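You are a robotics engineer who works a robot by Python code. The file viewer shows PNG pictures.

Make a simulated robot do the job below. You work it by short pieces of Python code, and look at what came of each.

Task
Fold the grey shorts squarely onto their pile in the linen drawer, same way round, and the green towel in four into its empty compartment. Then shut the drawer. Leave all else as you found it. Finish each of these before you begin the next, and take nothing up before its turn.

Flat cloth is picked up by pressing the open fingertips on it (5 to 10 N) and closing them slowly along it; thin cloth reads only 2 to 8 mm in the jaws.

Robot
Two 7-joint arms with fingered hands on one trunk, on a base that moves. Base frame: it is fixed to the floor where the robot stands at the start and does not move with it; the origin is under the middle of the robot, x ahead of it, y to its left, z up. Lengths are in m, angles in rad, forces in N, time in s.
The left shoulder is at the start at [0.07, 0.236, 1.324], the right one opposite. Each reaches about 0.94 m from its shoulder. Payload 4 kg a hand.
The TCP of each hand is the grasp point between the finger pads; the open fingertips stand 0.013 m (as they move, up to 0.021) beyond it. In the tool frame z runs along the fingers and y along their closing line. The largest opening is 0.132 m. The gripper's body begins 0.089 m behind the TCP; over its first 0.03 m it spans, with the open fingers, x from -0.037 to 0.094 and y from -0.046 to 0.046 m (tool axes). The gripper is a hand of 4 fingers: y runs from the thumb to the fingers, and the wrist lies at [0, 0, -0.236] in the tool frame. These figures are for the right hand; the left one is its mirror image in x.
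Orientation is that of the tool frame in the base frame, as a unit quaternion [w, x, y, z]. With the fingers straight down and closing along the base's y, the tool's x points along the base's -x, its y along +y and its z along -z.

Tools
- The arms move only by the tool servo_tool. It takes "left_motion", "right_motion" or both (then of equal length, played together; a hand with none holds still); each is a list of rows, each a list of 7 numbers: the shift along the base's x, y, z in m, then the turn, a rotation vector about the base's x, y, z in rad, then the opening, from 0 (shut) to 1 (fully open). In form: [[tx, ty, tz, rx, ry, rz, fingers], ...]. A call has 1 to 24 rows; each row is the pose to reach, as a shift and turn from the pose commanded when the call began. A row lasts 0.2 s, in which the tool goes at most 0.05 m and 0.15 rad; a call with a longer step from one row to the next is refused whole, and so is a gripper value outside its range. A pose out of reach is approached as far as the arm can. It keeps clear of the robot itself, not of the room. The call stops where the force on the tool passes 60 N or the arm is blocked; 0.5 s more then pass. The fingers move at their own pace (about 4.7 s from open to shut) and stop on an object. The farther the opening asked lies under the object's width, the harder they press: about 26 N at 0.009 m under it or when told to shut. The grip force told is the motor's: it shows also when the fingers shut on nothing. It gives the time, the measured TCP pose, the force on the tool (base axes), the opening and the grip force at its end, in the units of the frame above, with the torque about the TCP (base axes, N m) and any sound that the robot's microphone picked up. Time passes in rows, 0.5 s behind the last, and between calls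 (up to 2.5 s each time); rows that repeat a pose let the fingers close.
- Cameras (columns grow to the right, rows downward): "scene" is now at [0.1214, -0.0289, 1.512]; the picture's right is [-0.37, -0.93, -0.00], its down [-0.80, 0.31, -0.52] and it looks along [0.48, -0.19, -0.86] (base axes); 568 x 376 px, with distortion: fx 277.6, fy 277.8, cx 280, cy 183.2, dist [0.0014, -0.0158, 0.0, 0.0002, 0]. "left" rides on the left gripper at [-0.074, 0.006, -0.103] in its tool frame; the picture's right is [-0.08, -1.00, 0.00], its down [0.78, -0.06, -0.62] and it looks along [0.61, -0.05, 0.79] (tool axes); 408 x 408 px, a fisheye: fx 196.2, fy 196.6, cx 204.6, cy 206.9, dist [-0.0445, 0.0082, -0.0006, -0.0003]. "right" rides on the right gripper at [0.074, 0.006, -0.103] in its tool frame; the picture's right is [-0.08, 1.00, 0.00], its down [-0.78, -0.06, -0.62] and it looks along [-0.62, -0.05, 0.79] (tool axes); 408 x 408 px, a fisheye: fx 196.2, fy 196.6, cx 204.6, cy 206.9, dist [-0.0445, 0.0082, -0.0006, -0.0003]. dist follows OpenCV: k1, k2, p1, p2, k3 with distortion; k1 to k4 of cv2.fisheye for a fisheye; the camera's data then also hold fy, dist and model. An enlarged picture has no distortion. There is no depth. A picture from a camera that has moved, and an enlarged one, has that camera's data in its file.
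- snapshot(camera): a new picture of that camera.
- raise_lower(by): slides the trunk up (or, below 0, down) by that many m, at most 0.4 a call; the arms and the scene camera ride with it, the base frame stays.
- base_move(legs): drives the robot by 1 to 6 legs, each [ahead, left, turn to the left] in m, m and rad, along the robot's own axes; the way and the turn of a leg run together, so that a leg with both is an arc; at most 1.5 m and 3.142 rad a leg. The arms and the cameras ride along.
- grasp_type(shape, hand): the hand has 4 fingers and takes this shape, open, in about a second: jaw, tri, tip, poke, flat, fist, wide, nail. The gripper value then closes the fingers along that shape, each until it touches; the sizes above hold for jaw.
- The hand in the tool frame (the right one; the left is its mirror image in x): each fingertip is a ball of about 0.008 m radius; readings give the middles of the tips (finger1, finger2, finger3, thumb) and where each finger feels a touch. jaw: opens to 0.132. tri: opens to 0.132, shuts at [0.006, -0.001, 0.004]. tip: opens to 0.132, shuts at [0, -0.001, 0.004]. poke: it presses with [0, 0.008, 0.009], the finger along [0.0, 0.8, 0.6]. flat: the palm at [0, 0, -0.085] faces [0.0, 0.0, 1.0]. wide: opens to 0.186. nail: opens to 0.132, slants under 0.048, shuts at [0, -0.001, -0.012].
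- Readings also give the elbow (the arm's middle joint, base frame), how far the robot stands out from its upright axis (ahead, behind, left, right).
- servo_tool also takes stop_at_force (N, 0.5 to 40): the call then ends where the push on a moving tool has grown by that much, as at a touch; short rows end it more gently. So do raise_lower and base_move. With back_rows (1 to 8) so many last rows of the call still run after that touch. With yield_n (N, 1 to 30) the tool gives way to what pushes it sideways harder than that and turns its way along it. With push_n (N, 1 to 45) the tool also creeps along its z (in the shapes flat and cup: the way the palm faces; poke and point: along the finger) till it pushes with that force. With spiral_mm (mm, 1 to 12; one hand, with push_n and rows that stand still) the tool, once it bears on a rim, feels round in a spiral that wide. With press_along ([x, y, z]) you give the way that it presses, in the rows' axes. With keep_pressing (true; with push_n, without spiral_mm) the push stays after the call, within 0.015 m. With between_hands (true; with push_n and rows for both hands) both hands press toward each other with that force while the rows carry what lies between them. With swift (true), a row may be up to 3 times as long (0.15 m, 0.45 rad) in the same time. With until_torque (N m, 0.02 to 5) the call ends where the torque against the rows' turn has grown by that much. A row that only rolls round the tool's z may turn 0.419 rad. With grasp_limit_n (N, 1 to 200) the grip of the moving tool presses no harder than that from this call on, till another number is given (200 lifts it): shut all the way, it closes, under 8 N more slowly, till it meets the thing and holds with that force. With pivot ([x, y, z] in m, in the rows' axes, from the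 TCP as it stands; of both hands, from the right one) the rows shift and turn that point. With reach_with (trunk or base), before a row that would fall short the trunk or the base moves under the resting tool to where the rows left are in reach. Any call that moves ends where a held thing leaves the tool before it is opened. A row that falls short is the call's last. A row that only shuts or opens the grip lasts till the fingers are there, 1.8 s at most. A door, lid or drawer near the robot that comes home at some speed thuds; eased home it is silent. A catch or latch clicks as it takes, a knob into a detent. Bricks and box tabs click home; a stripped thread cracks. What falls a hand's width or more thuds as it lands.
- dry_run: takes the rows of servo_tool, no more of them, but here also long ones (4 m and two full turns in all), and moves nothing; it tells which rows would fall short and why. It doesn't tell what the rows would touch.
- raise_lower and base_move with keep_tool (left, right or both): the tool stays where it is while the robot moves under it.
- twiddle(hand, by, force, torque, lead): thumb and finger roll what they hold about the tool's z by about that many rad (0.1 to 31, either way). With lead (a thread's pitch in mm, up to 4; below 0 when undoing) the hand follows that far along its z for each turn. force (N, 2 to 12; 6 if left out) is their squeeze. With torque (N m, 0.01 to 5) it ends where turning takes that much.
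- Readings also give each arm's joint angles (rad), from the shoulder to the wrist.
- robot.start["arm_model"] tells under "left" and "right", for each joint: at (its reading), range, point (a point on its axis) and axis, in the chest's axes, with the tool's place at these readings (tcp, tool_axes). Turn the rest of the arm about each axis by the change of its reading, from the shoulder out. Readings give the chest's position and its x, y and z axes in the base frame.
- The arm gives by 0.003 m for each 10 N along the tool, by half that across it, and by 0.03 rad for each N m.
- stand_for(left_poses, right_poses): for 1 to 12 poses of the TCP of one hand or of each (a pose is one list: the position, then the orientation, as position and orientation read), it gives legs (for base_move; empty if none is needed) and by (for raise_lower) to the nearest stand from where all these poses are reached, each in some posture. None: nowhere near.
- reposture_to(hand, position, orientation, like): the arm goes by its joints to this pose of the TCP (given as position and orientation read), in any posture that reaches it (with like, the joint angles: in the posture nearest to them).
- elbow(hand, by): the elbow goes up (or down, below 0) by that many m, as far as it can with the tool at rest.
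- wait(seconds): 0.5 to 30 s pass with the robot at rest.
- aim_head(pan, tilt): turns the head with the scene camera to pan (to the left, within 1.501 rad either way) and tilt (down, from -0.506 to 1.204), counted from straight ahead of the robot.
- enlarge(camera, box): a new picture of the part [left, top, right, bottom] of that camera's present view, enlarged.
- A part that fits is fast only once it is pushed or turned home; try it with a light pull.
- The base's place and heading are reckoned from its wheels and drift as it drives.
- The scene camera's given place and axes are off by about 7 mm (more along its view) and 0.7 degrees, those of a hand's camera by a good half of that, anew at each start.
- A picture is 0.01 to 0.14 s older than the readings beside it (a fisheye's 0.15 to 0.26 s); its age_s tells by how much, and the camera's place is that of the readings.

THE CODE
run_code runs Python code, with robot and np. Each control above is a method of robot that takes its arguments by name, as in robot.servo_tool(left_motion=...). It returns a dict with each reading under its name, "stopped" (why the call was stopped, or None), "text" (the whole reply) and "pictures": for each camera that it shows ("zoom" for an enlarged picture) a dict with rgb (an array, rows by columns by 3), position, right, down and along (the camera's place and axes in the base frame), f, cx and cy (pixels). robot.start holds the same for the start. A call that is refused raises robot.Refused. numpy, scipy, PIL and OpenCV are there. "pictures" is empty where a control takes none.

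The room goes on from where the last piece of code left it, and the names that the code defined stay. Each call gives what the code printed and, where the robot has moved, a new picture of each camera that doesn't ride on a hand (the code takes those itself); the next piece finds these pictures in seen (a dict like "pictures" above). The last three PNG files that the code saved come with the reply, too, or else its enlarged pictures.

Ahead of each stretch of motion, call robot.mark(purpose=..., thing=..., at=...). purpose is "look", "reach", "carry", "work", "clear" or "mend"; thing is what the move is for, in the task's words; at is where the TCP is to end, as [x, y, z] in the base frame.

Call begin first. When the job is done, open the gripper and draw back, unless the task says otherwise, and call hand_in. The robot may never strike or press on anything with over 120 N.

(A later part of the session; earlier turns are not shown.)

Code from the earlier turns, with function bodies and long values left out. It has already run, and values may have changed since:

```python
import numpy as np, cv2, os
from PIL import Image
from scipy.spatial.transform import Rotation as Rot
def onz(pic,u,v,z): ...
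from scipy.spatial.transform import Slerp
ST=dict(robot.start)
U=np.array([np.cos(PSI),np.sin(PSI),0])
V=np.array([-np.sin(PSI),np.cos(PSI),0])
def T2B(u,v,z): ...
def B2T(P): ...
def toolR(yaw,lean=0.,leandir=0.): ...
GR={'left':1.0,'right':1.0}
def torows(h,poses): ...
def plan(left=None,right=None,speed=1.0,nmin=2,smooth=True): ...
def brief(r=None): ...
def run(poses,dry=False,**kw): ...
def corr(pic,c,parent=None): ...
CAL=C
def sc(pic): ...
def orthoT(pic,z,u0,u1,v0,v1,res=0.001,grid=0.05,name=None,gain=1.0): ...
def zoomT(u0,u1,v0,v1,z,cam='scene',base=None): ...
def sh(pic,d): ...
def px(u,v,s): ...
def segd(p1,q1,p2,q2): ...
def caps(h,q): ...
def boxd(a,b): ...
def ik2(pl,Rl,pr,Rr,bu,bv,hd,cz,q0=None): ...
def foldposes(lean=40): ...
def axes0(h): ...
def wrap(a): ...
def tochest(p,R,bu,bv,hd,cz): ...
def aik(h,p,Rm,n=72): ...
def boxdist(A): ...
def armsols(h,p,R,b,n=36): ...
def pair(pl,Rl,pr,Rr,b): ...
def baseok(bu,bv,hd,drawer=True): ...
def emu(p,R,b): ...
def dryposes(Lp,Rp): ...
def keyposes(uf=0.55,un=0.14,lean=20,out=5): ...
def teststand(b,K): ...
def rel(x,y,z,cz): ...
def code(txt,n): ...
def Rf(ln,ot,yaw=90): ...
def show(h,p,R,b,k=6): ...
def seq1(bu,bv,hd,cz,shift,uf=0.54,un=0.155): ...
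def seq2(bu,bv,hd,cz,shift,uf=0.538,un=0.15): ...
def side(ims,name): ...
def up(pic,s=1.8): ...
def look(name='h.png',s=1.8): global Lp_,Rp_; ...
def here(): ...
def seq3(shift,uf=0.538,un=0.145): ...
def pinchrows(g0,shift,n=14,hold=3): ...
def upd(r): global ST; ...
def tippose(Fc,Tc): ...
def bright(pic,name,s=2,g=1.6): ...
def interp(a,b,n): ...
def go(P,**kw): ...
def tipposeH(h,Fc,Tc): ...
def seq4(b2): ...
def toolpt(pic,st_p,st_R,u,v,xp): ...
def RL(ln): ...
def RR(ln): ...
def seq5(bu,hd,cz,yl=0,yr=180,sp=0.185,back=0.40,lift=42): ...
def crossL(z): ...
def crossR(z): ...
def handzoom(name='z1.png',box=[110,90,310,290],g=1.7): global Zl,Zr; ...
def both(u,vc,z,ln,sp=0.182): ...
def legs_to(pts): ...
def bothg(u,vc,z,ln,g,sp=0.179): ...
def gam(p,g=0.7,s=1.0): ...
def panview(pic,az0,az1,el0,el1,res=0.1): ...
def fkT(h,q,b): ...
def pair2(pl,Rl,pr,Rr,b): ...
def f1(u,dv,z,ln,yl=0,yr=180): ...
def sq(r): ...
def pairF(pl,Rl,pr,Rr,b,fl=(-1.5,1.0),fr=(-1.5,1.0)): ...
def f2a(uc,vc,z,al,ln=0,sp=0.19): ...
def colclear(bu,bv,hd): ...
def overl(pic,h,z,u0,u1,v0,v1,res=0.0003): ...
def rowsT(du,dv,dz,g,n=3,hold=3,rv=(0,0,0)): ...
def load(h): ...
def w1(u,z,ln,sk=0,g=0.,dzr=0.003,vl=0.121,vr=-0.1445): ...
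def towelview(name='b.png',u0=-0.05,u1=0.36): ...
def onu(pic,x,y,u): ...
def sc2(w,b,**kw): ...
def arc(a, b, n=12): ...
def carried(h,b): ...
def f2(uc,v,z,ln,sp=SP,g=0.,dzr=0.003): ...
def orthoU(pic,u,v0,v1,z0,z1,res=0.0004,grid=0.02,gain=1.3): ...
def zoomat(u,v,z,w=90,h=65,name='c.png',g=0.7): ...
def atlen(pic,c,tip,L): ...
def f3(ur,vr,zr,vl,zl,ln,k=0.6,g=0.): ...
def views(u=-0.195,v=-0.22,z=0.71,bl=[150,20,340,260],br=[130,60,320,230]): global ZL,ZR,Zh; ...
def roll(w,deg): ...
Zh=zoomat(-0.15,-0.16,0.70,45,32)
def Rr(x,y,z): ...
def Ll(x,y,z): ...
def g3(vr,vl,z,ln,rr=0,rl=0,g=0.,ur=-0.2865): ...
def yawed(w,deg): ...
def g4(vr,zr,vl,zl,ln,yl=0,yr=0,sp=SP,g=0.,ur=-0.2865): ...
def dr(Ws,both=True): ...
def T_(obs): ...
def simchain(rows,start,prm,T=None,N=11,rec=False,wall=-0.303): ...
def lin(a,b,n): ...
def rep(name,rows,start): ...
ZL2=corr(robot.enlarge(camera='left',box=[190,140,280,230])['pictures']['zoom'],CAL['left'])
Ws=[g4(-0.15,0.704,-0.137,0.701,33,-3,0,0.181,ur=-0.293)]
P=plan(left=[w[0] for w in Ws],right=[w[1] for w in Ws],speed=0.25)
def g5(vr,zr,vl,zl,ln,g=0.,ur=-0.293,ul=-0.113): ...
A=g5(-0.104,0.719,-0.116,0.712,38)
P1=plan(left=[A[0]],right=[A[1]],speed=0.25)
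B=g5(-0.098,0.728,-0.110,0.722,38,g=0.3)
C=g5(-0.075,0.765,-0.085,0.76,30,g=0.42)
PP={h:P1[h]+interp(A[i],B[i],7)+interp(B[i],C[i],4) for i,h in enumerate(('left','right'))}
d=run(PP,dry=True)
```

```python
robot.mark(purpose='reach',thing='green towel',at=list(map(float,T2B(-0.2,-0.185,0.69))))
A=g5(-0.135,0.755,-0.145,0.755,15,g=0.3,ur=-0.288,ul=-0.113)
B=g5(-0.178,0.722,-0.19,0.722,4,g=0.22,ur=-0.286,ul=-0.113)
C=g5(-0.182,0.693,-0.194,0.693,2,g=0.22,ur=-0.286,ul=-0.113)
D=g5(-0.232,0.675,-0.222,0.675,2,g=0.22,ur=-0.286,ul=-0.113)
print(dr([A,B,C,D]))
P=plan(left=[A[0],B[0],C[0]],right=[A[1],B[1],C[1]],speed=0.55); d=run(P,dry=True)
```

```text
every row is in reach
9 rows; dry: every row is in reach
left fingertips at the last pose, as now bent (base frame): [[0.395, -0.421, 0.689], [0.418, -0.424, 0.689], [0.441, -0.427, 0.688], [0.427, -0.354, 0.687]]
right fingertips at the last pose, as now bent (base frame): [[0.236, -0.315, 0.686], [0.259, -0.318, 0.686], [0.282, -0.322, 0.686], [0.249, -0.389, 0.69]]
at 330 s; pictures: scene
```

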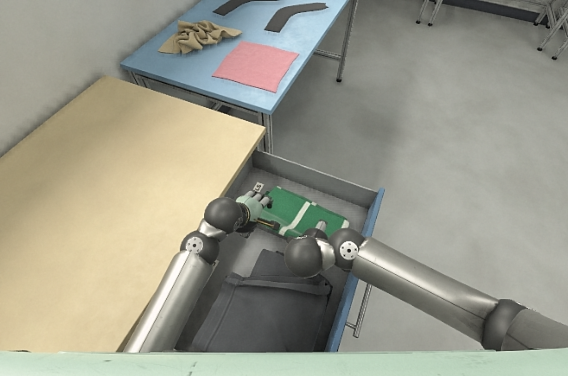

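```python
r=go(P); brief(r)
F0={h:(np.array(ST[h+'_wrist_force']),np.array(ST[h+'_ft_torque'])) for h in ('left','right')}
if not r['stopped']:
    robot.mark(purpose='work',thing='green towel',at=list(map(float,T2B(-0.2,-0.227,0.677))))
    rows=[[0,0,0,0,0,0,0.22]]*7
    r=upd(robot.servo_tool(left_motion=rows,right_motion=rows,push_n=3)); brief(r)
    for h in ('left','right'): print(h,load(h))
    print(r['text'][:1500])
    views(-0.20,-0.18,0.68,bl=[130,60,320,250],br=[130,60,320,250])
```

```text
t 333.4 stopped: None base [0.2325, 0.1723, -1.269] chest z 1.2902
  left T [-0.1134 -0.1946  0.6925] F [-0.4, -0.4, -0.1] w 0.0289 gf 0.1 q [0.524, -0.183, -0.346, 0.883, -0.147, -1.393, 0.103] elb [-0.12  0.17  1.01]
  right T [-0.285  -0.1826  0.6929] F [-0.4, 0.1, -0.2] w 0.0296 gf 0.1 q [0.222, 0.005, -0.152, 1.368, -0.773, -1.552, -1.787] elb [-0.51  0.08  0.96]
  > left joints allow a turn about the tool's z of: [5.411, -0.349]
  > right joints allow a turn about the tool's z of: [3.84, -3.142]
t 335.2 stopped: None base [0.2325, 0.1723, -1.269] chest z 1.2902
  left T [-0.1133 -0.1951  0.6837] F [-0.4, 0.0, 0.2] w 0.0289 gf 0.0 q [0.534, -0.185, -0.349, 0.84, -0.143, -1.361, 0.101] elb [-0.12  0.16  1.01]
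  right T [-0.2853 -0.1826  0.6855] F [0.3, 0.2, 0.8] w 0.0296 gf 0.1 q [0.227, 0.019, -0.173, 1.347, -0.763, -1.524, -1.78] elb [-0.52  0.08  0.96]
  > left joints allow a turn about the tool's z of: [5.411, -0.349]
  > right joints allow a turn about the tool's z of: [3.665, -3.142]
left Fz 0.3  Fu -0.1 Fv 0.4 centre du -0.0712 dv -0.2120
right Fz 1.0  Fu 0.7 Fv 0.2 centre du -0.0636 dv 0.0214
clock: 335.2
left_position: [0.4227, -0.3894, 0.6837]
left_orientation: [0.018, 0.998, -0.067, -0.003]
left_wrist_force: [-0.4, 0.0, 0.2]
left_mean force: [-0.44, -0.25, -0.17]
left_ft_torque: [0.0, -0.05, 0.01]
left_grip_width: 0.0289
left_finger_force: 0.0
left_shape: jaw
left_fingertips: [[-0.0229, 0.0217, 0.0056], [0.0009, 0.022, 0.0052], [0.0232, 0.0218, 0.0046], [0.0004, -0.0235, 0.0034]]
left_joint angles: [0.534, -0.185, -0.349, 0.84, -0.143, -1.361, 0.101]
left_elbow: [0.4659, -0.0331, 1.0141]
right_position: [0.2541, -0.3531, 0.6855]
right_orientation: [-0.004, 0.068, 0.998, -0.018]
right_wrist_force: [0.3, 0.2, 0.8]
right_mean force: [0.02, 0.08, 0.24]
right_ft_torque: [-0.01, 0.0, 0.0]
right_grip_width: 0.0296
right_finger_force: 0.1
right_shape: jaw
right_fingertips: [[0.0239, 0.0231, 0.0046], [-0.0004, 0.0213, 0.0047], [-0.0234, 0.0224, 0.0044], [0.0006, -0.0246, 0.0031]]
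right_joint angles: [0.227, 0.019, -0.173, 1.347, -0.763, -1.524, -1.78]
right_elbow: [0.059, -0.0641, 0.9589]
left joints allow a turn about the tool's z of: [5.411, -0.349]
right joints allow a turn about the tool's z of: [3.665, -3.142]
trunk travel left (down, up): [-0.77, 0.17]
robot x, y, heading: [0.2325, 0.1723, -1.269]
stands out: [0.67, 0.29, 0.3, 0.3]
chest position: [0.2339, 0.1719, 1.2902]
chest axes: [[0.2933, -0.956, -0.0032], [0.956, 0.2933, 0.0004], [0.0005, -0.0032, 1.0]]
head pan, tilt: [-0.002, 0.977]
at 335 s; pictures: scene, h.png, b.png, c.png
```

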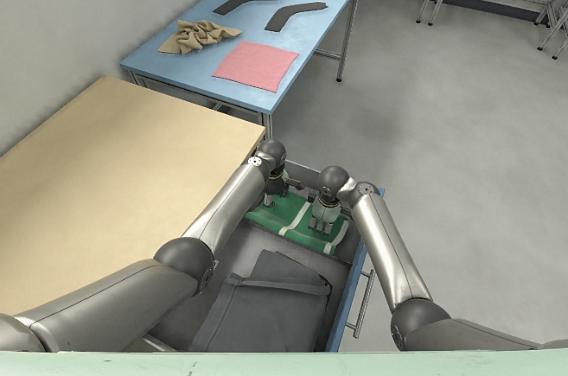

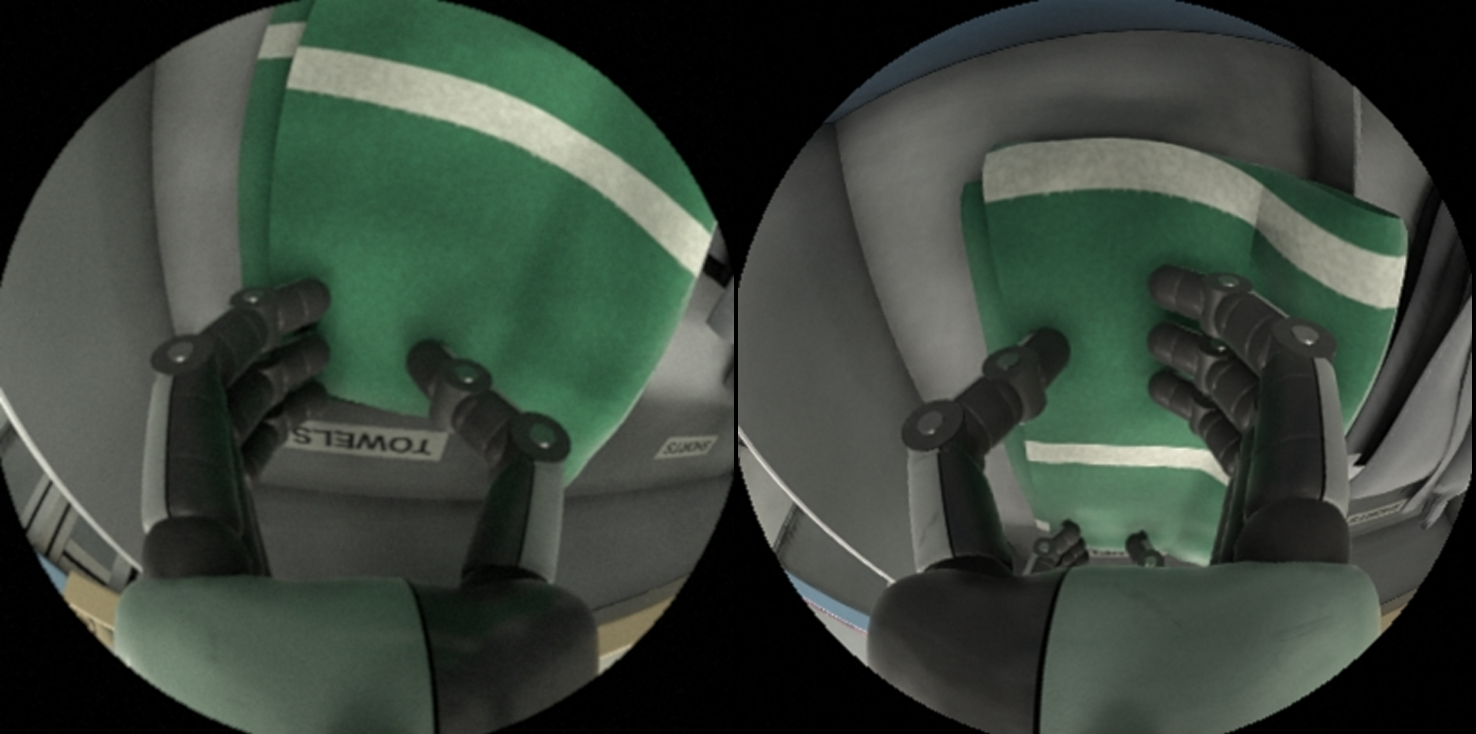

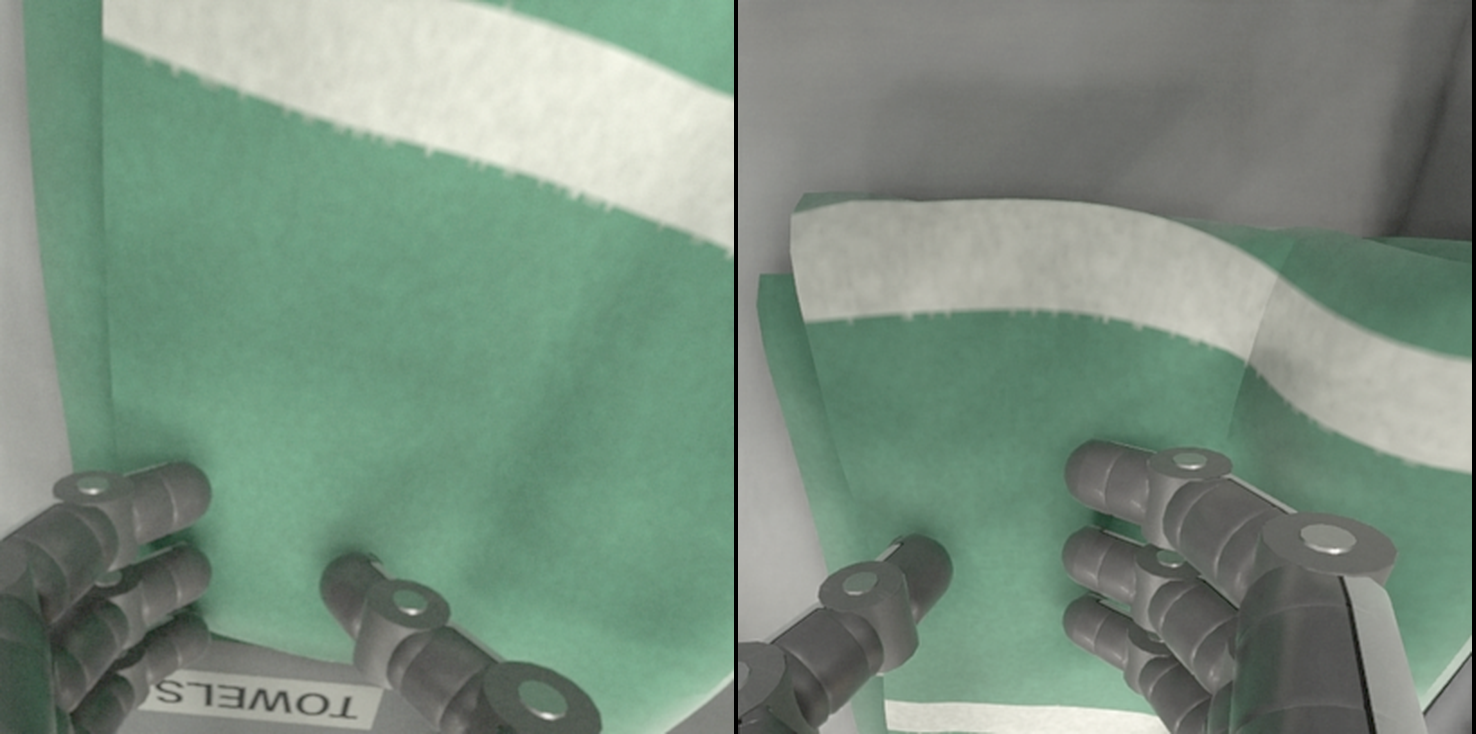

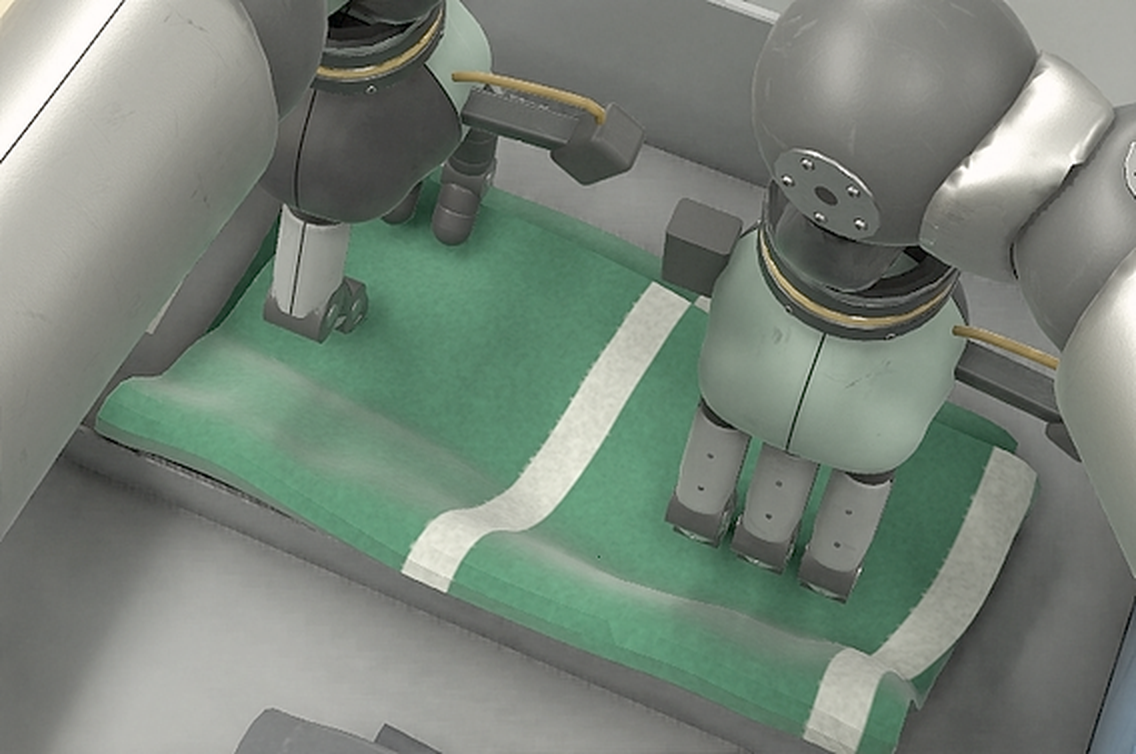

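```python
def dragrows(dv,du,nh,n,g=0.22):
    s=V*dv+U*du; return [[0,0,0,0,0,0,g]]*nh+[[*map(float,s*i/n),0,0,0,g] for i in range(1,n+1)]
r=upd(robot.servo_tool(left_motion=dragrows(-0.013,0,7,4),right_motion=dragrows(-0.022,0,7,4),push_n=4)); brief(r)
for h in ('left','right'): print(h,load(h))
views(-0.20,-0.18,0.68,bl=[130,60,320,250],br=[130,60,320,250])
```

```text
t 337.9 stopped: None base [0.2325, 0.1724, -1.269] chest z 1.2903
  left T [-0.114  -0.208   0.6779] F [-0.1, 0.7, 3.8] w 0.0285 gf 0.2 q [0.607, -0.211, -0.342, 0.696, -0.131, -1.295, 0.093] elb [-0.12  0.14  1.03]
  right T [-0.2851 -0.2043  0.6826] F [0.3, 1.1, 3.4] w 0.0285 gf 0.0 q [0.288, 0.033, -0.173, 1.26, -0.756, -1.489, -1.796] elb [-0.51  0.06  0.97]
  > left joints allow a turn about the tool's z of: [3.84, -0.349]
  > right joints allow a turn about the tool's z of: [3.316, -3.142]
left Fz 3.9  Fu 0.1 Fv 1.1 centre du -0.0011 dv -0.0105
right Fz 3.6  Fu 0.6 Fv 1.1 centre du -0.0247 dv 0.0162
at 338 s; pictures: scene, h.png, b.png, c.png
```

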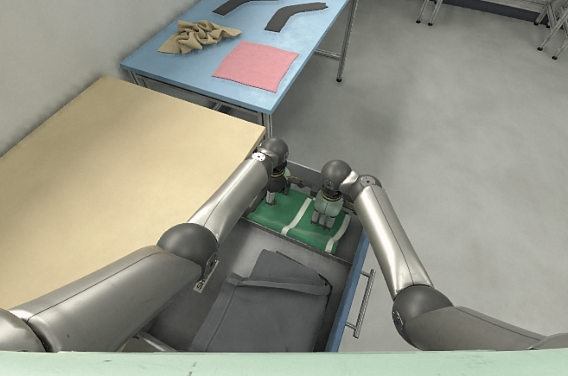

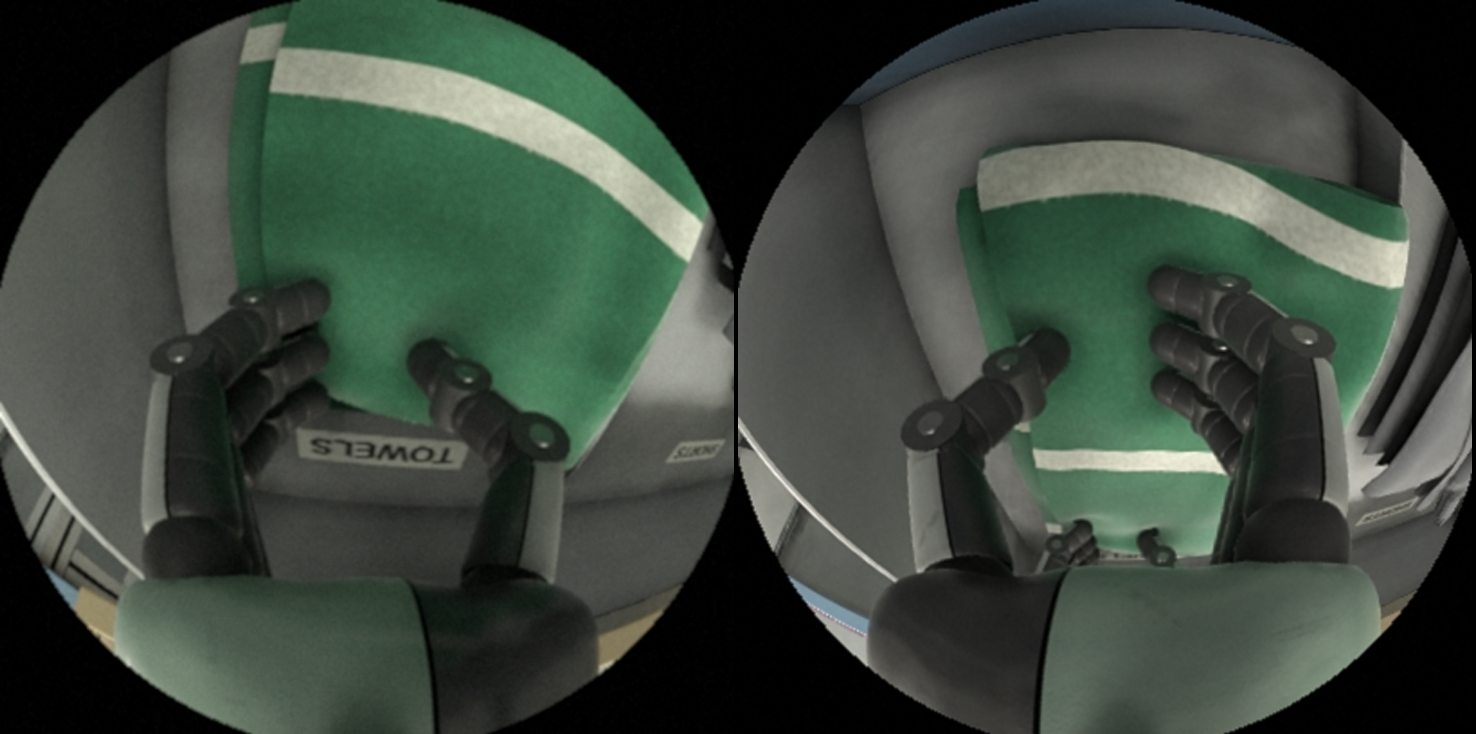

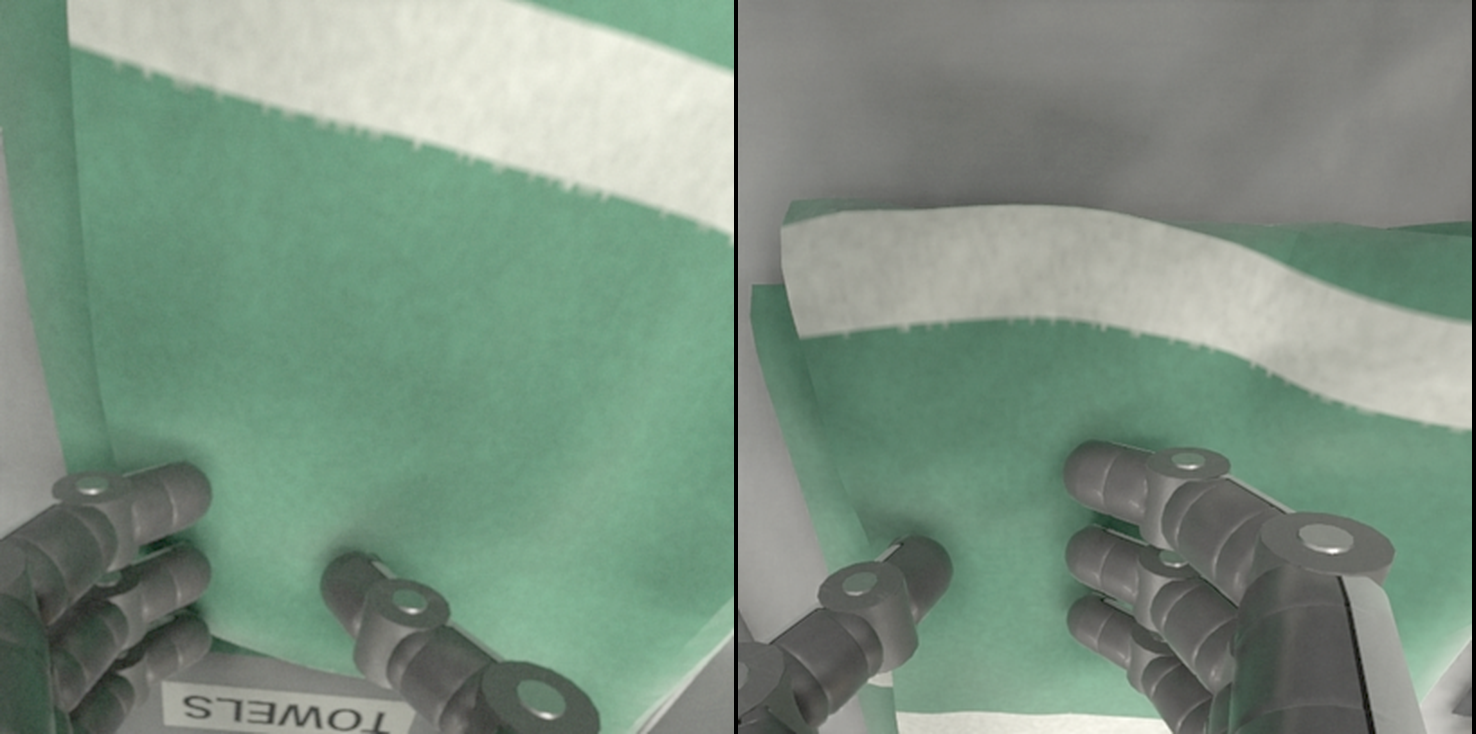

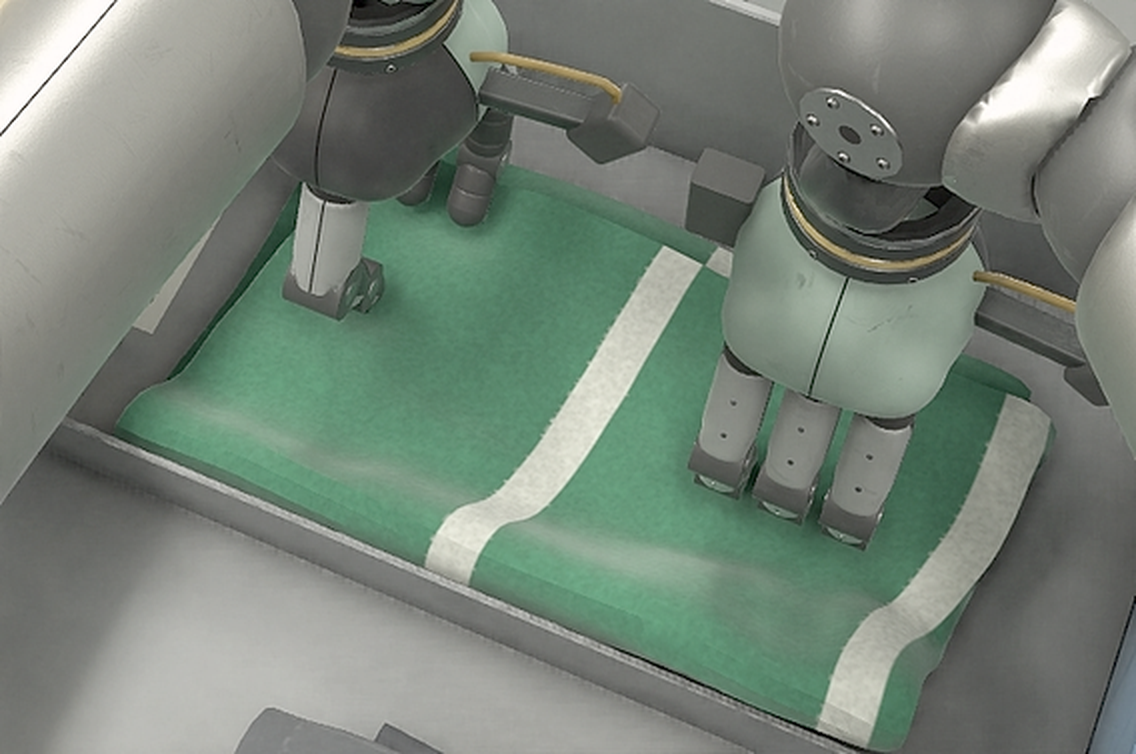

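```python
r=upd(robot.servo_tool(left_motion=dragrows(-0.010,0,0,4),right_motion=dragrows(-0.021,0,0,4),push_n=4)); brief(r)
GR['left']=GR['right']=0.22
for h in ('left','right'): print(h,load(h))
views(-0.20,-0.18,0.68,bl=[130,60,320,250],br=[130,60,320,250])
```

```text
t 339.2 stopped: None base [0.2324, 0.1723, -1.269] chest z 1.2903
  left T [-0.1145 -0.2187  0.6781] F [0.2, 0.4, 3.5] w 0.0289 gf 0.2 q [0.665, -0.23, -0.335, 0.595, -0.122, -1.251, 0.086] elb [-0.12  0.13  1.04]
  right T [-0.2847 -0.2255  0.6824] F [-0.2, 0.9, 3.2] w 0.0289 gf 0.0 q [0.346, 0.044, -0.171, 1.185, -0.747, -1.461, -1.812] elb [-0.51  0.04  0.97]
  > left joints allow a turn about the tool's z of: [3.665, -0.349]
  > right joints allow a turn about the tool's z of: [3.142, -2.967]
left Fz 3.6  Fu 0.5 Fv 0.9 centre du -0.0071 dv -0.0094
right Fz 3.4  Fu 0.1 Fv 0.8 centre du -0.0095 dv 0.0254
at 339 s; pictures: scene, h.png, b.png, c.png
```

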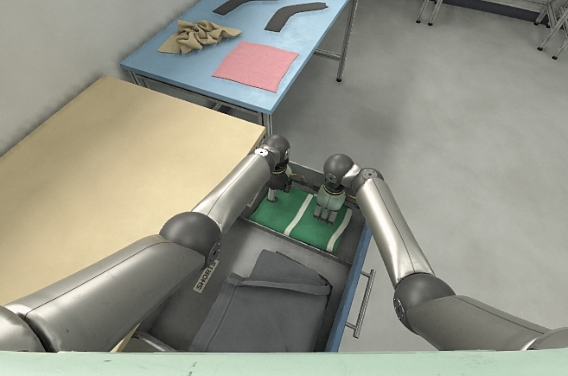

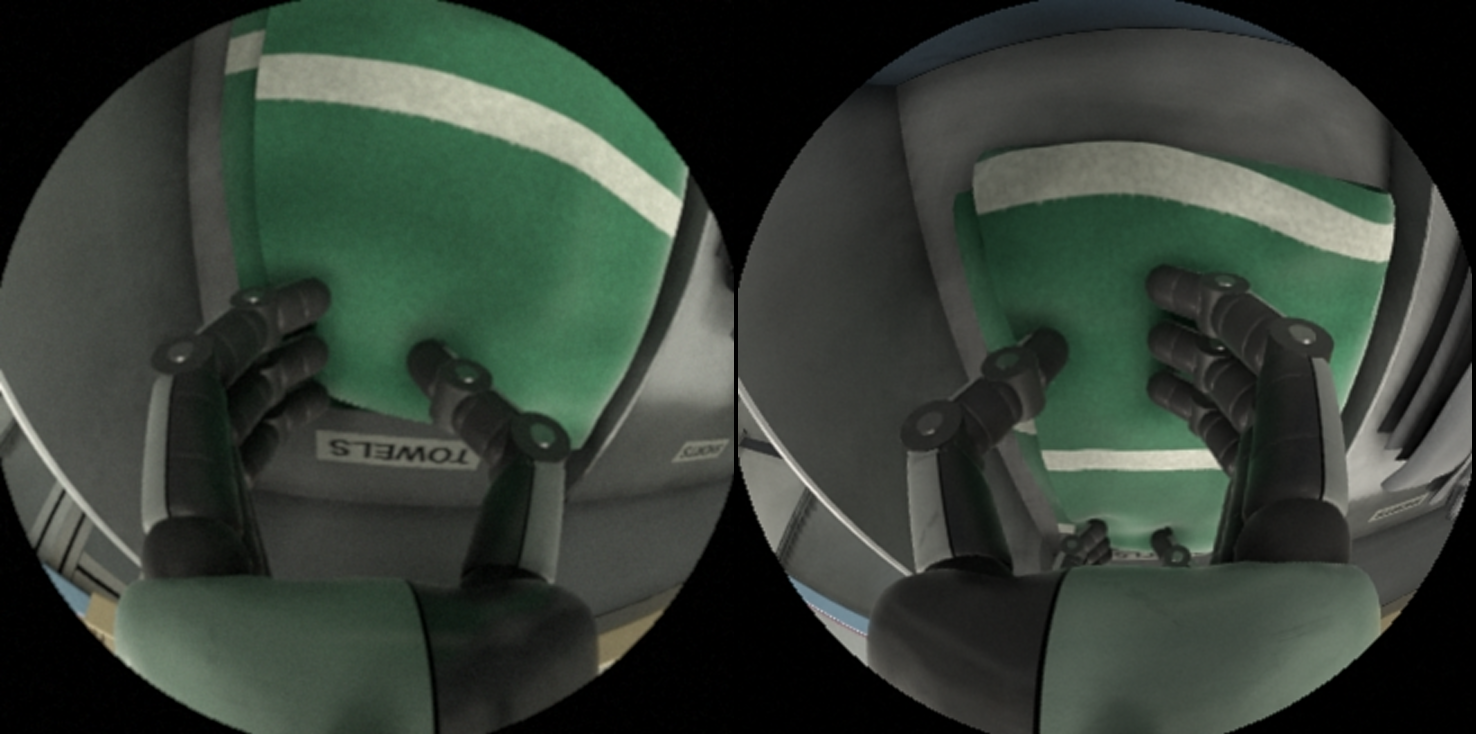

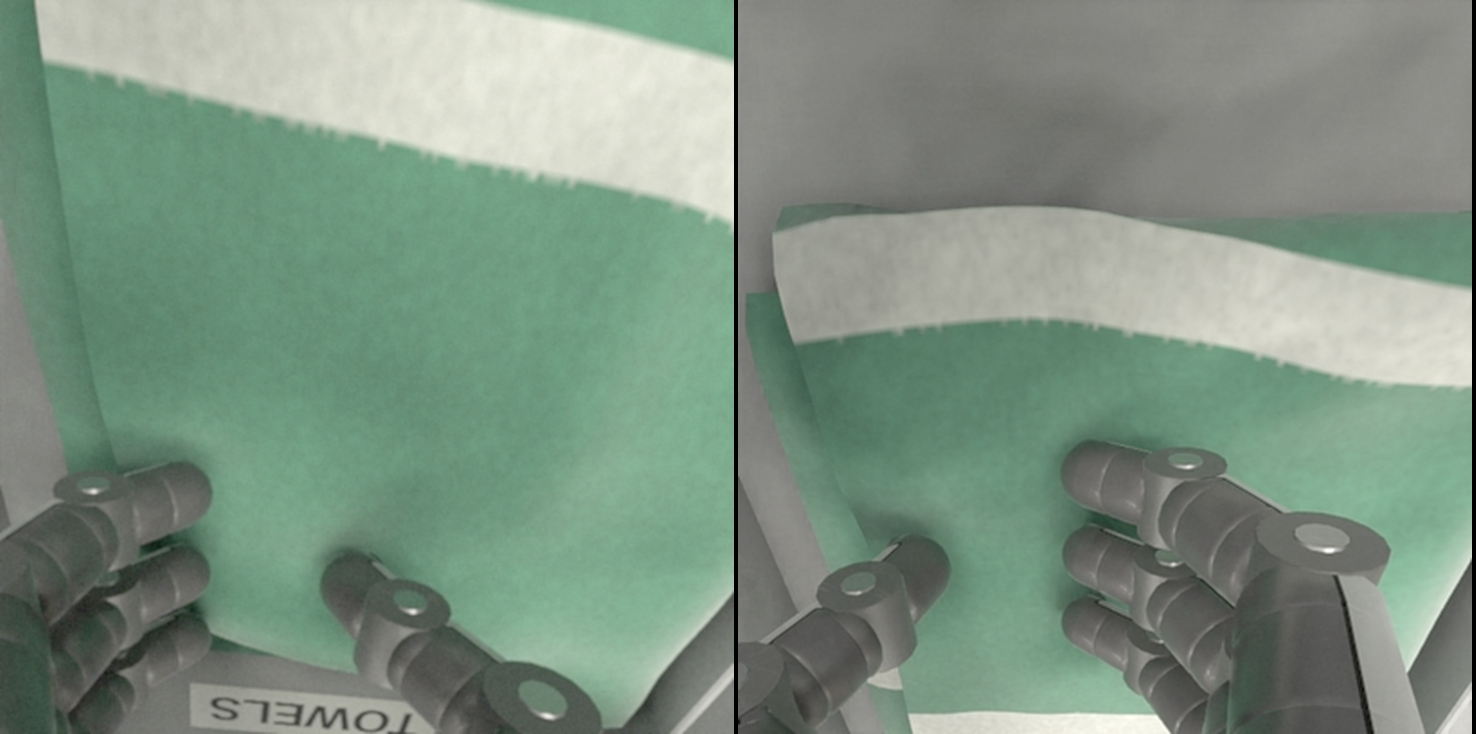

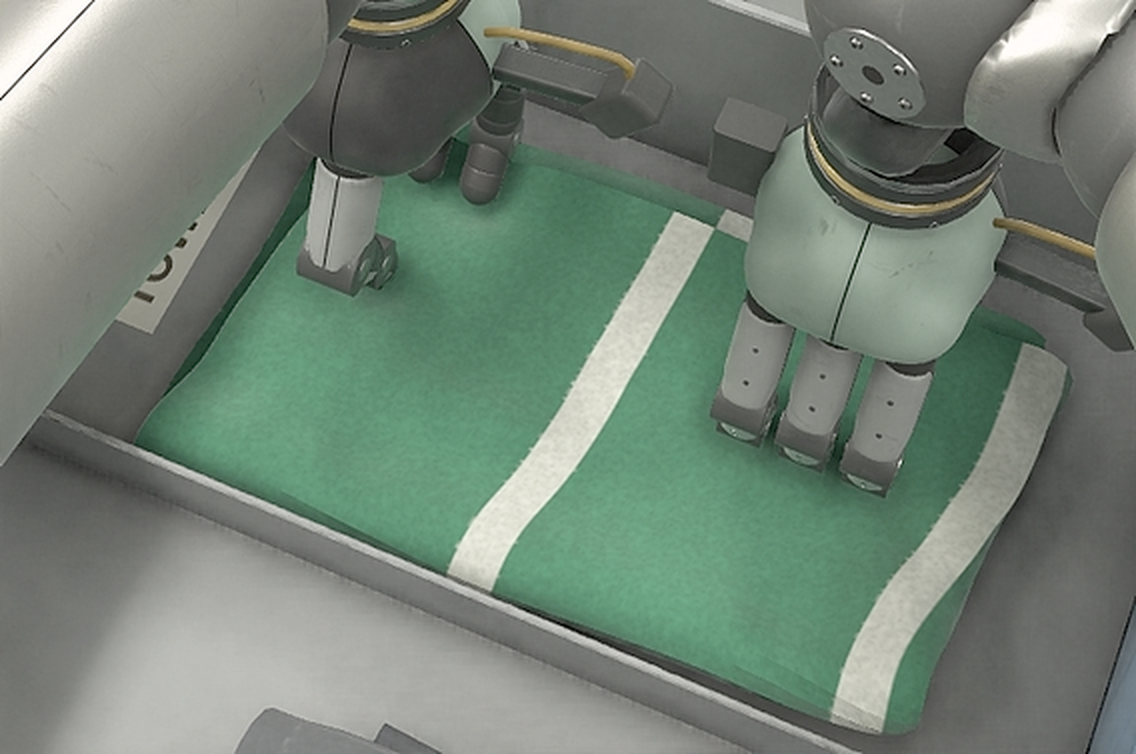

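```python
def drR(ws):
    d=robot.dry_run(right_motion=torows('right',ws)); return ' | '.join(l for l in d['text'].split('\n') if 'fingertips' not in l)
def drL(ws):
    d=robot.dry_run(left_motion=torows('left',ws)); return ' | '.join(l for l in d['text'].split('\n') if 'fingertips' not in l)
for yaw,ln,ld,v in [(90,55,0,-0.16),(90,70,0,-0.16),(45,60,0,-0.16),(0,60,0,-0.16),(60,60,-30,-0.16),(90,55,0,0.0),(0,60,0,0.0),(0,60,0,0.16)]:
    R_=toolR(yaw,ln,ld); R0=toolR(90,2,-90)
    sl=Slerp([0,1],Rot.concatenate([R0,R_]))
    ws=[(T2B(-0.287,-0.22,0.74),R0,0.22),(T2B(-0.34,-0.19,0.84),sl(0.15),0.22),(T2B(-0.46,(v-0.19)/2,0.83),sl(0.6),0.2),(T2B(-0.48,v,0.76),sl(0.9),0.2),(T2B(-0.46,v,0.71),R_,0.2),(T2B(-0.3,v,0.71),R_,0.2),(T2B(-0.15,v,0.71),R_,0.2),(T2B(0.0,v,0.71),R_,0.2),(T2B(-0.15,v,0.76),R_,0.2)]
    print(yaw,ln,ld,v,drR(ws))
for p,ln in [((-0.03,0.02,0.95),30),((0.02,0.08,0.98),40)]:
    print(p,drL([(T2B(-0.114,-0.212,0.73),toolR(-90,4,-90),0.22),(T2B(-0.11,-0.15,0.85),toolR(-90,15,-90),0.4),(T2B(*p),toolR(-90,ln,-90),0.6)]))
```

```text
90 55 0 -0.16 every row is in reach
90 70 0 -0.16 every row is in reach
45 60 0 -0.16 every row is in reach
0 60 0 -0.16 every row is in reach
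60 60 -30 -0.16 every row is in reach
90 55 0 0.0 every row is in reach
0 60 0 0.0 every row is in reach
0 60 0 0.16 every row is in reach
(-0.03, 0.02, 0.95) every row is in reach
(0.02, 0.08, 0.98) left hand would fall short: row 3 (row 3: joint 4 at its end (1 is at the shoulder); short by 0.049 m and 0.07 rad; the last pose is in reach with the trunk moved by 0.05 m; with reach_with the robot looks for a place from which the rows are in reach)
at 339 s; pictures: scene
```

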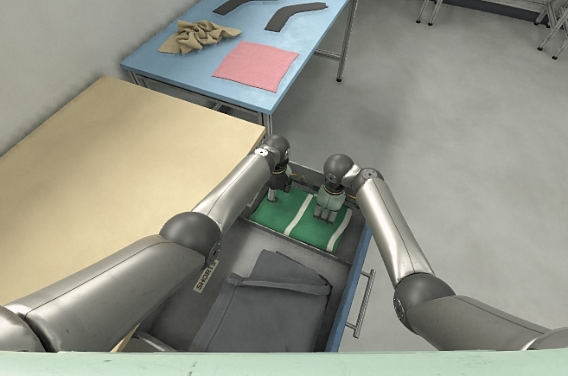

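```python
RP=toolR(90,60,0); R0=toolR(90,2,-90); slR=Slerp([0,1],Rot.concatenate([R0,RP]))
WR=[(T2B(-0.285,-0.223,0.72),R0,0.22),(T2B(-0.30,-0.21,0.80),slR(0.05),0.22),(T2B(-0.39,-0.19,0.845),slR(0.35),0.22)]
WL=[(T2B(-0.1145,-0.216,0.715),toolR(-90,3,-90),0.22),(T2B(-0.11,-0.17,0.83),toolR(-90,10,-90),0.3),(T2B(-0.03,-0.09,0.92),toolR(-90,22,-90),0.5),(T2B(0.09,-0.03,0.94),toolR(-90,30,-90),0.7)]
robot.mark(purpose='clear',thing='green towel',at=list(map(float,WR[-1][0])))
P=plan(left=WL,right=WR,speed=0.8); d=run(P,dry=True)
if 'short' not in d['text']:
    r=go(P); brief(r)
    look(); Zh=zoomat(-0.21,-0.19,0.67,62,44)
    ZR=corr(robot.enlarge(camera='right',box=[110,70,300,260])['pictures']['zoom'],CAL['right']); Image.fromarray(gam(ZR,0.55,2.2)).save('b.png')
```

```text
16 rows; dry: right hand would fall short: row 13, 14, 15, 16 (row 13: the arm would meet the robot's body; short by 0.009 m and 0.017 rad; another posture of the arm reaches the last pose; with reach_with the robot looks for a place from which the rows are in reach)
left fingertips at the last pose, as now bent (base frame): [[0.622, -0.272, 0.945], [0.645, -0.276, 0.945], [0.668, -0.278, 0.945], [0.651, -0.235, 0.923]]
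right fingertips at the last pose, as now bent (base frame): [[0.132, -0.322, 0.83], [0.154, -0.325, 0.838], [0.175, -0.328, 0.846], [0.146, -0.37, 0.841]]
at 339 s; pictures: scene
```

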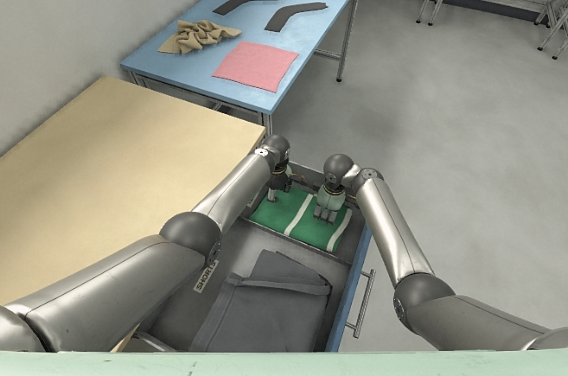

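```python
def mk(yaw,ln,ld,v,s1=0.05,s2=0.35,s3=0.75):
    RP=toolR(yaw,ln,ld); sl=Slerp([0,1],Rot.concatenate([R0,RP]))
    A=[(T2B(-0.285,-0.223,0.72),R0,0.22),(T2B(-0.30,-0.21,0.80),sl(s1),0.22),(T2B(-0.39,-0.19+(v+0.19)*0.4,0.84),sl(s2),0.22)]
    B=[(T2B(-0.47,v,0.805),sl(s3),0.22),(T2B(-0.475,v,0.735),sl(0.97),0.22),(T2B(-0.455,v,0.715),RP,0.22)]
    return A,B,RP
for yaw,ln,ld,v in [(90,45,0,-0.16),(70,55,0,-0.16),(45,60,0,-0.16),(45,60,-30,-0.16),(20,60,0,-0.16),(0,60,0,-0.16),(60,60,-30,-0.16),(0,60,0,0.0)]:
    A,B,RP=mk(yaw,ln,ld,v)
    p=plan(right=A+B,speed=0.8)['right']; idx=np.linspace(0,len(p)-1,17).round().astype(int)
    ws=[p[i] for i in idx]+[(T2B(u,v,0.715),RP,0.22) for u in np.linspace(-0.39,0,7)]
    print(yaw,ln,ld,v,len(p),drR(ws))
```

```text
90 45 0 -0.16 16 right hand would fall short: row 24 (row 24: the arm would meet the other arm; short by 0.024 m and 0.0 rad; the last pose is in reach with the trunk moved by -0.25 m; with reach_with the robot looks for a place from which the rows are in reach)
70 55 0 -0.16 17 every row is in reach
45 60 0 -0.16 18 every row is in reach
45 60 -30 -0.16 18 every row is in reach
20 60 0 -0.16 20 every row is in reach
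0 60 0 -0.16 23 every row is in reach
60 60 -30 -0.16 17 every row is in reach
0 60 0 0.0 23 every row is in reach
at 339 s; pictures: scene
```

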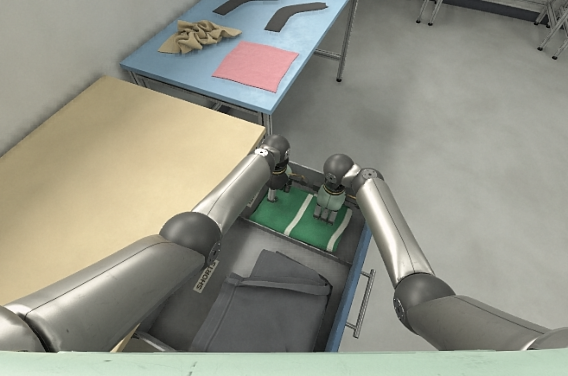

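```python
A,B,RP=mk(45,64,0,-0.16)
p=plan(right=A+B,speed=0.8)['right']; idx=np.linspace(0,len(p)-1,17).round().astype(int)
t=drR([p[i] for i in idx]+[(T2B(u,-0.16,0.715),RP,0.22) for u in np.linspace(-0.39,0,7)]); print(t)
robot.mark(purpose='clear',thing='green towel',at=list(map(float,A[-1][0])))
P=plan(left=WL,right=A,speed=0.8); d=run(P,dry=True)
if 'short' not in d['text'] and 'short' not in t:
    r=go(P); brief(r)
    look(); Zh=zoomat(-0.21,-0.19,0.67,62,44)
    ZR=corr(robot.enlarge(camera='right',box=[110,70,300,260])['pictures']['zoom'],CAL['right']); Image.fromarray(gam(ZR,0.55,2.2)).save('b.png')
```

```text
every row is in reach
16 rows; dry: right hand would fall short: row 15, 16 (row 15: the arm would meet the robot's body; short by 0.009 m and 0.035 rad; another posture of the arm reaches the last pose; with reach_with the robot looks for a place from which the rows are in reach)
left fingertips at the last pose, as now bent (base frame): [[0.622, -0.272, 0.945], [0.645, -0.276, 0.945], [0.668, -0.278, 0.945], [0.651, -0.235, 0.923]]
right fingertips at the last pose, as now bent (base frame): [[0.14, -0.305, 0.83], [0.16, -0.314, 0.837], [0.18, -0.323, 0.845], [0.143, -0.356, 0.831]]
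at 339 s; pictures: scene
```

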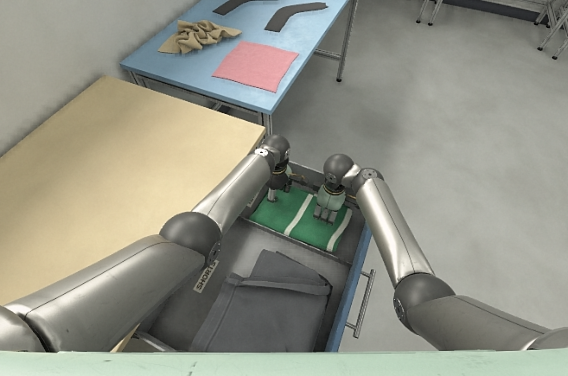

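```python
for yaw,ln,ld in [(45,62,-25),(30,62,-30),(20,62,-20),(0,64,-20)]:
  for mid in [(75,25,-70),(60,30,-55)]:
    RP=toolR(yaw,ln,ld); Rm=toolR(*mid); s0=Slerp([0,1],Rot.concatenate([R0,Rm])); s1=Slerp([0,1],Rot.concatenate([Rm,RP])); v=-0.17
    A=[(T2B(-0.285,-0.223,0.72),R0,0.22),(T2B(-0.30,-0.21,0.80),s0(0.35),0.22),(T2B(-0.39,-0.19,0.84),Rm,0.22)]
    B=[(T2B(-0.47,v,0.805),s1(0.6),0.22),(T2B(-0.475,v,0.735),s1(0.95),0.22),(T2B(-0.455,v,0.715),RP,0.22)]
    P=plan(left=WL,right=A,speed=0.8)
    d=robot.dry_run(left_motion=torows('left',P['left']),right_motion=torows('right',P['right']))
    p=plan(right=A+B,speed=0.8)['right']; idx=np.linspace(0,len(p)-1,17).round().astype(int)
    print(yaw,ln,ld,mid,d['text'].split('\n')[0][:90],'||',drR([p[i] for i in idx]+[(T2B(u,v,0.715),RP,0.22) for u in np.linspace(-0.39,0,7)])[:110])
```

```text
45 62 -25 (75, 25, -70) every row is in reach || every row is in reach
45 62 -25 (60, 30, -55) right hand would fall short: row 15, 16 (row 15: the arm would meet the robot's body; shor || every row is in reach
30 62 -30 (75, 25, -70) every row is in reach || every row is in reach
30 62 -30 (60, 30, -55) right hand would fall short: row 15, 16 (row 15: the arm would meet the robot's body; shor || every row is in reach
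20 62 -20 (75, 25, -70) every row is in reach || every row is in reach
20 62 -20 (60, 30, -55) right hand would fall short: row 15, 16 (row 15: the arm would meet the robot's body; shor || every row is in reach
0 64 -20 (75, 25, -70) every row is in reach || every row is in reach
0 64 -20 (60, 30, -55) right hand would fall short: row 15, 16 (row 15: the arm would meet the robot's body; shor || every row is in reach
at 339 s; pictures: scene
```

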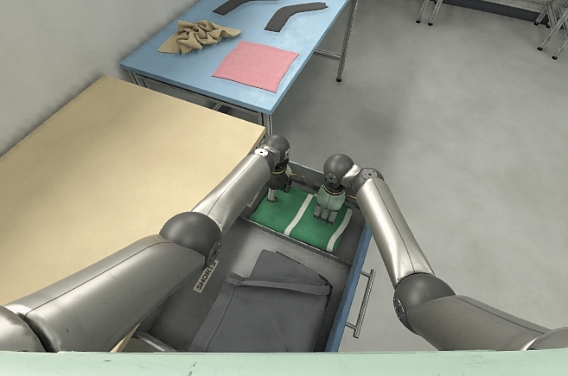

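```python
Rm=toolR(75,25,-70); s0=Slerp([0,1],Rot.concatenate([R0,Rm]))
A=[(T2B(-0.285,-0.223,0.72),R0,0.22),(T2B(-0.30,-0.21,0.80),s0(0.35),0.22),(T2B(-0.39,-0.19,0.84),Rm,0.22)]
robot.mark(purpose='clear',thing='green towel',at=list(map(float,A[-1][0])))
P=plan(left=WL,right=A,speed=0.8); d=run(P,dry=True)
if 'short' not in d['text']:
    r=go(P); brief(r)
    look(); Zh=zoomat(-0.21,-0.19,0.67,62,44)
    ZR=corr(robot.enlarge(camera='right',box=[130,130,320,320])['pictures']['zoom'],CAL['right']); Image.fromarray(gam(ZR,0.55,2.2)).save('b.png')
```

```text
16 rows; dry: every row is in reach
left fingertips at the last pose, as now bent (base frame): [[0.622, -0.272, 0.945], [0.645, -0.276, 0.945], [0.668, -0.278, 0.945], [0.651, -0.235, 0.923]]
right fingertips at the last pose, as now bent (base frame): [[0.137, -0.322, 0.821], [0.158, -0.33, 0.826], [0.179, -0.338, 0.831], [0.139, -0.368, 0.844]]
t 342.9 stopped: None base [0.2324, 0.1723, -1.269] chest z 1.29
  left T [ 0.0906 -0.0298  0.9382] F [-0.7, -0.5, -0.5] w 0.0794 gf 0.0 q [0.161, -0.18, 0.258, 2.143, 0.412, -1.868, -1.086] elb [-0.15  0.27  0.96]
  right T [-0.3904 -0.1906  0.8389] F [0.4, -0.2, 0.3] w 0.0293 gf 0.0 q [-0.124, -0.086, 0.209, 2.14, -0.922, -1.567, -1.749] elb [-0.55  0.2   0.94]
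  > left joints allow a turn about the tool's z of: [0.0, -4.363]
  > right joints allow a turn about the tool's z of: [6.109, -1.047]
at 343 s; pictures: scene, h.png, c.png, b.png
```

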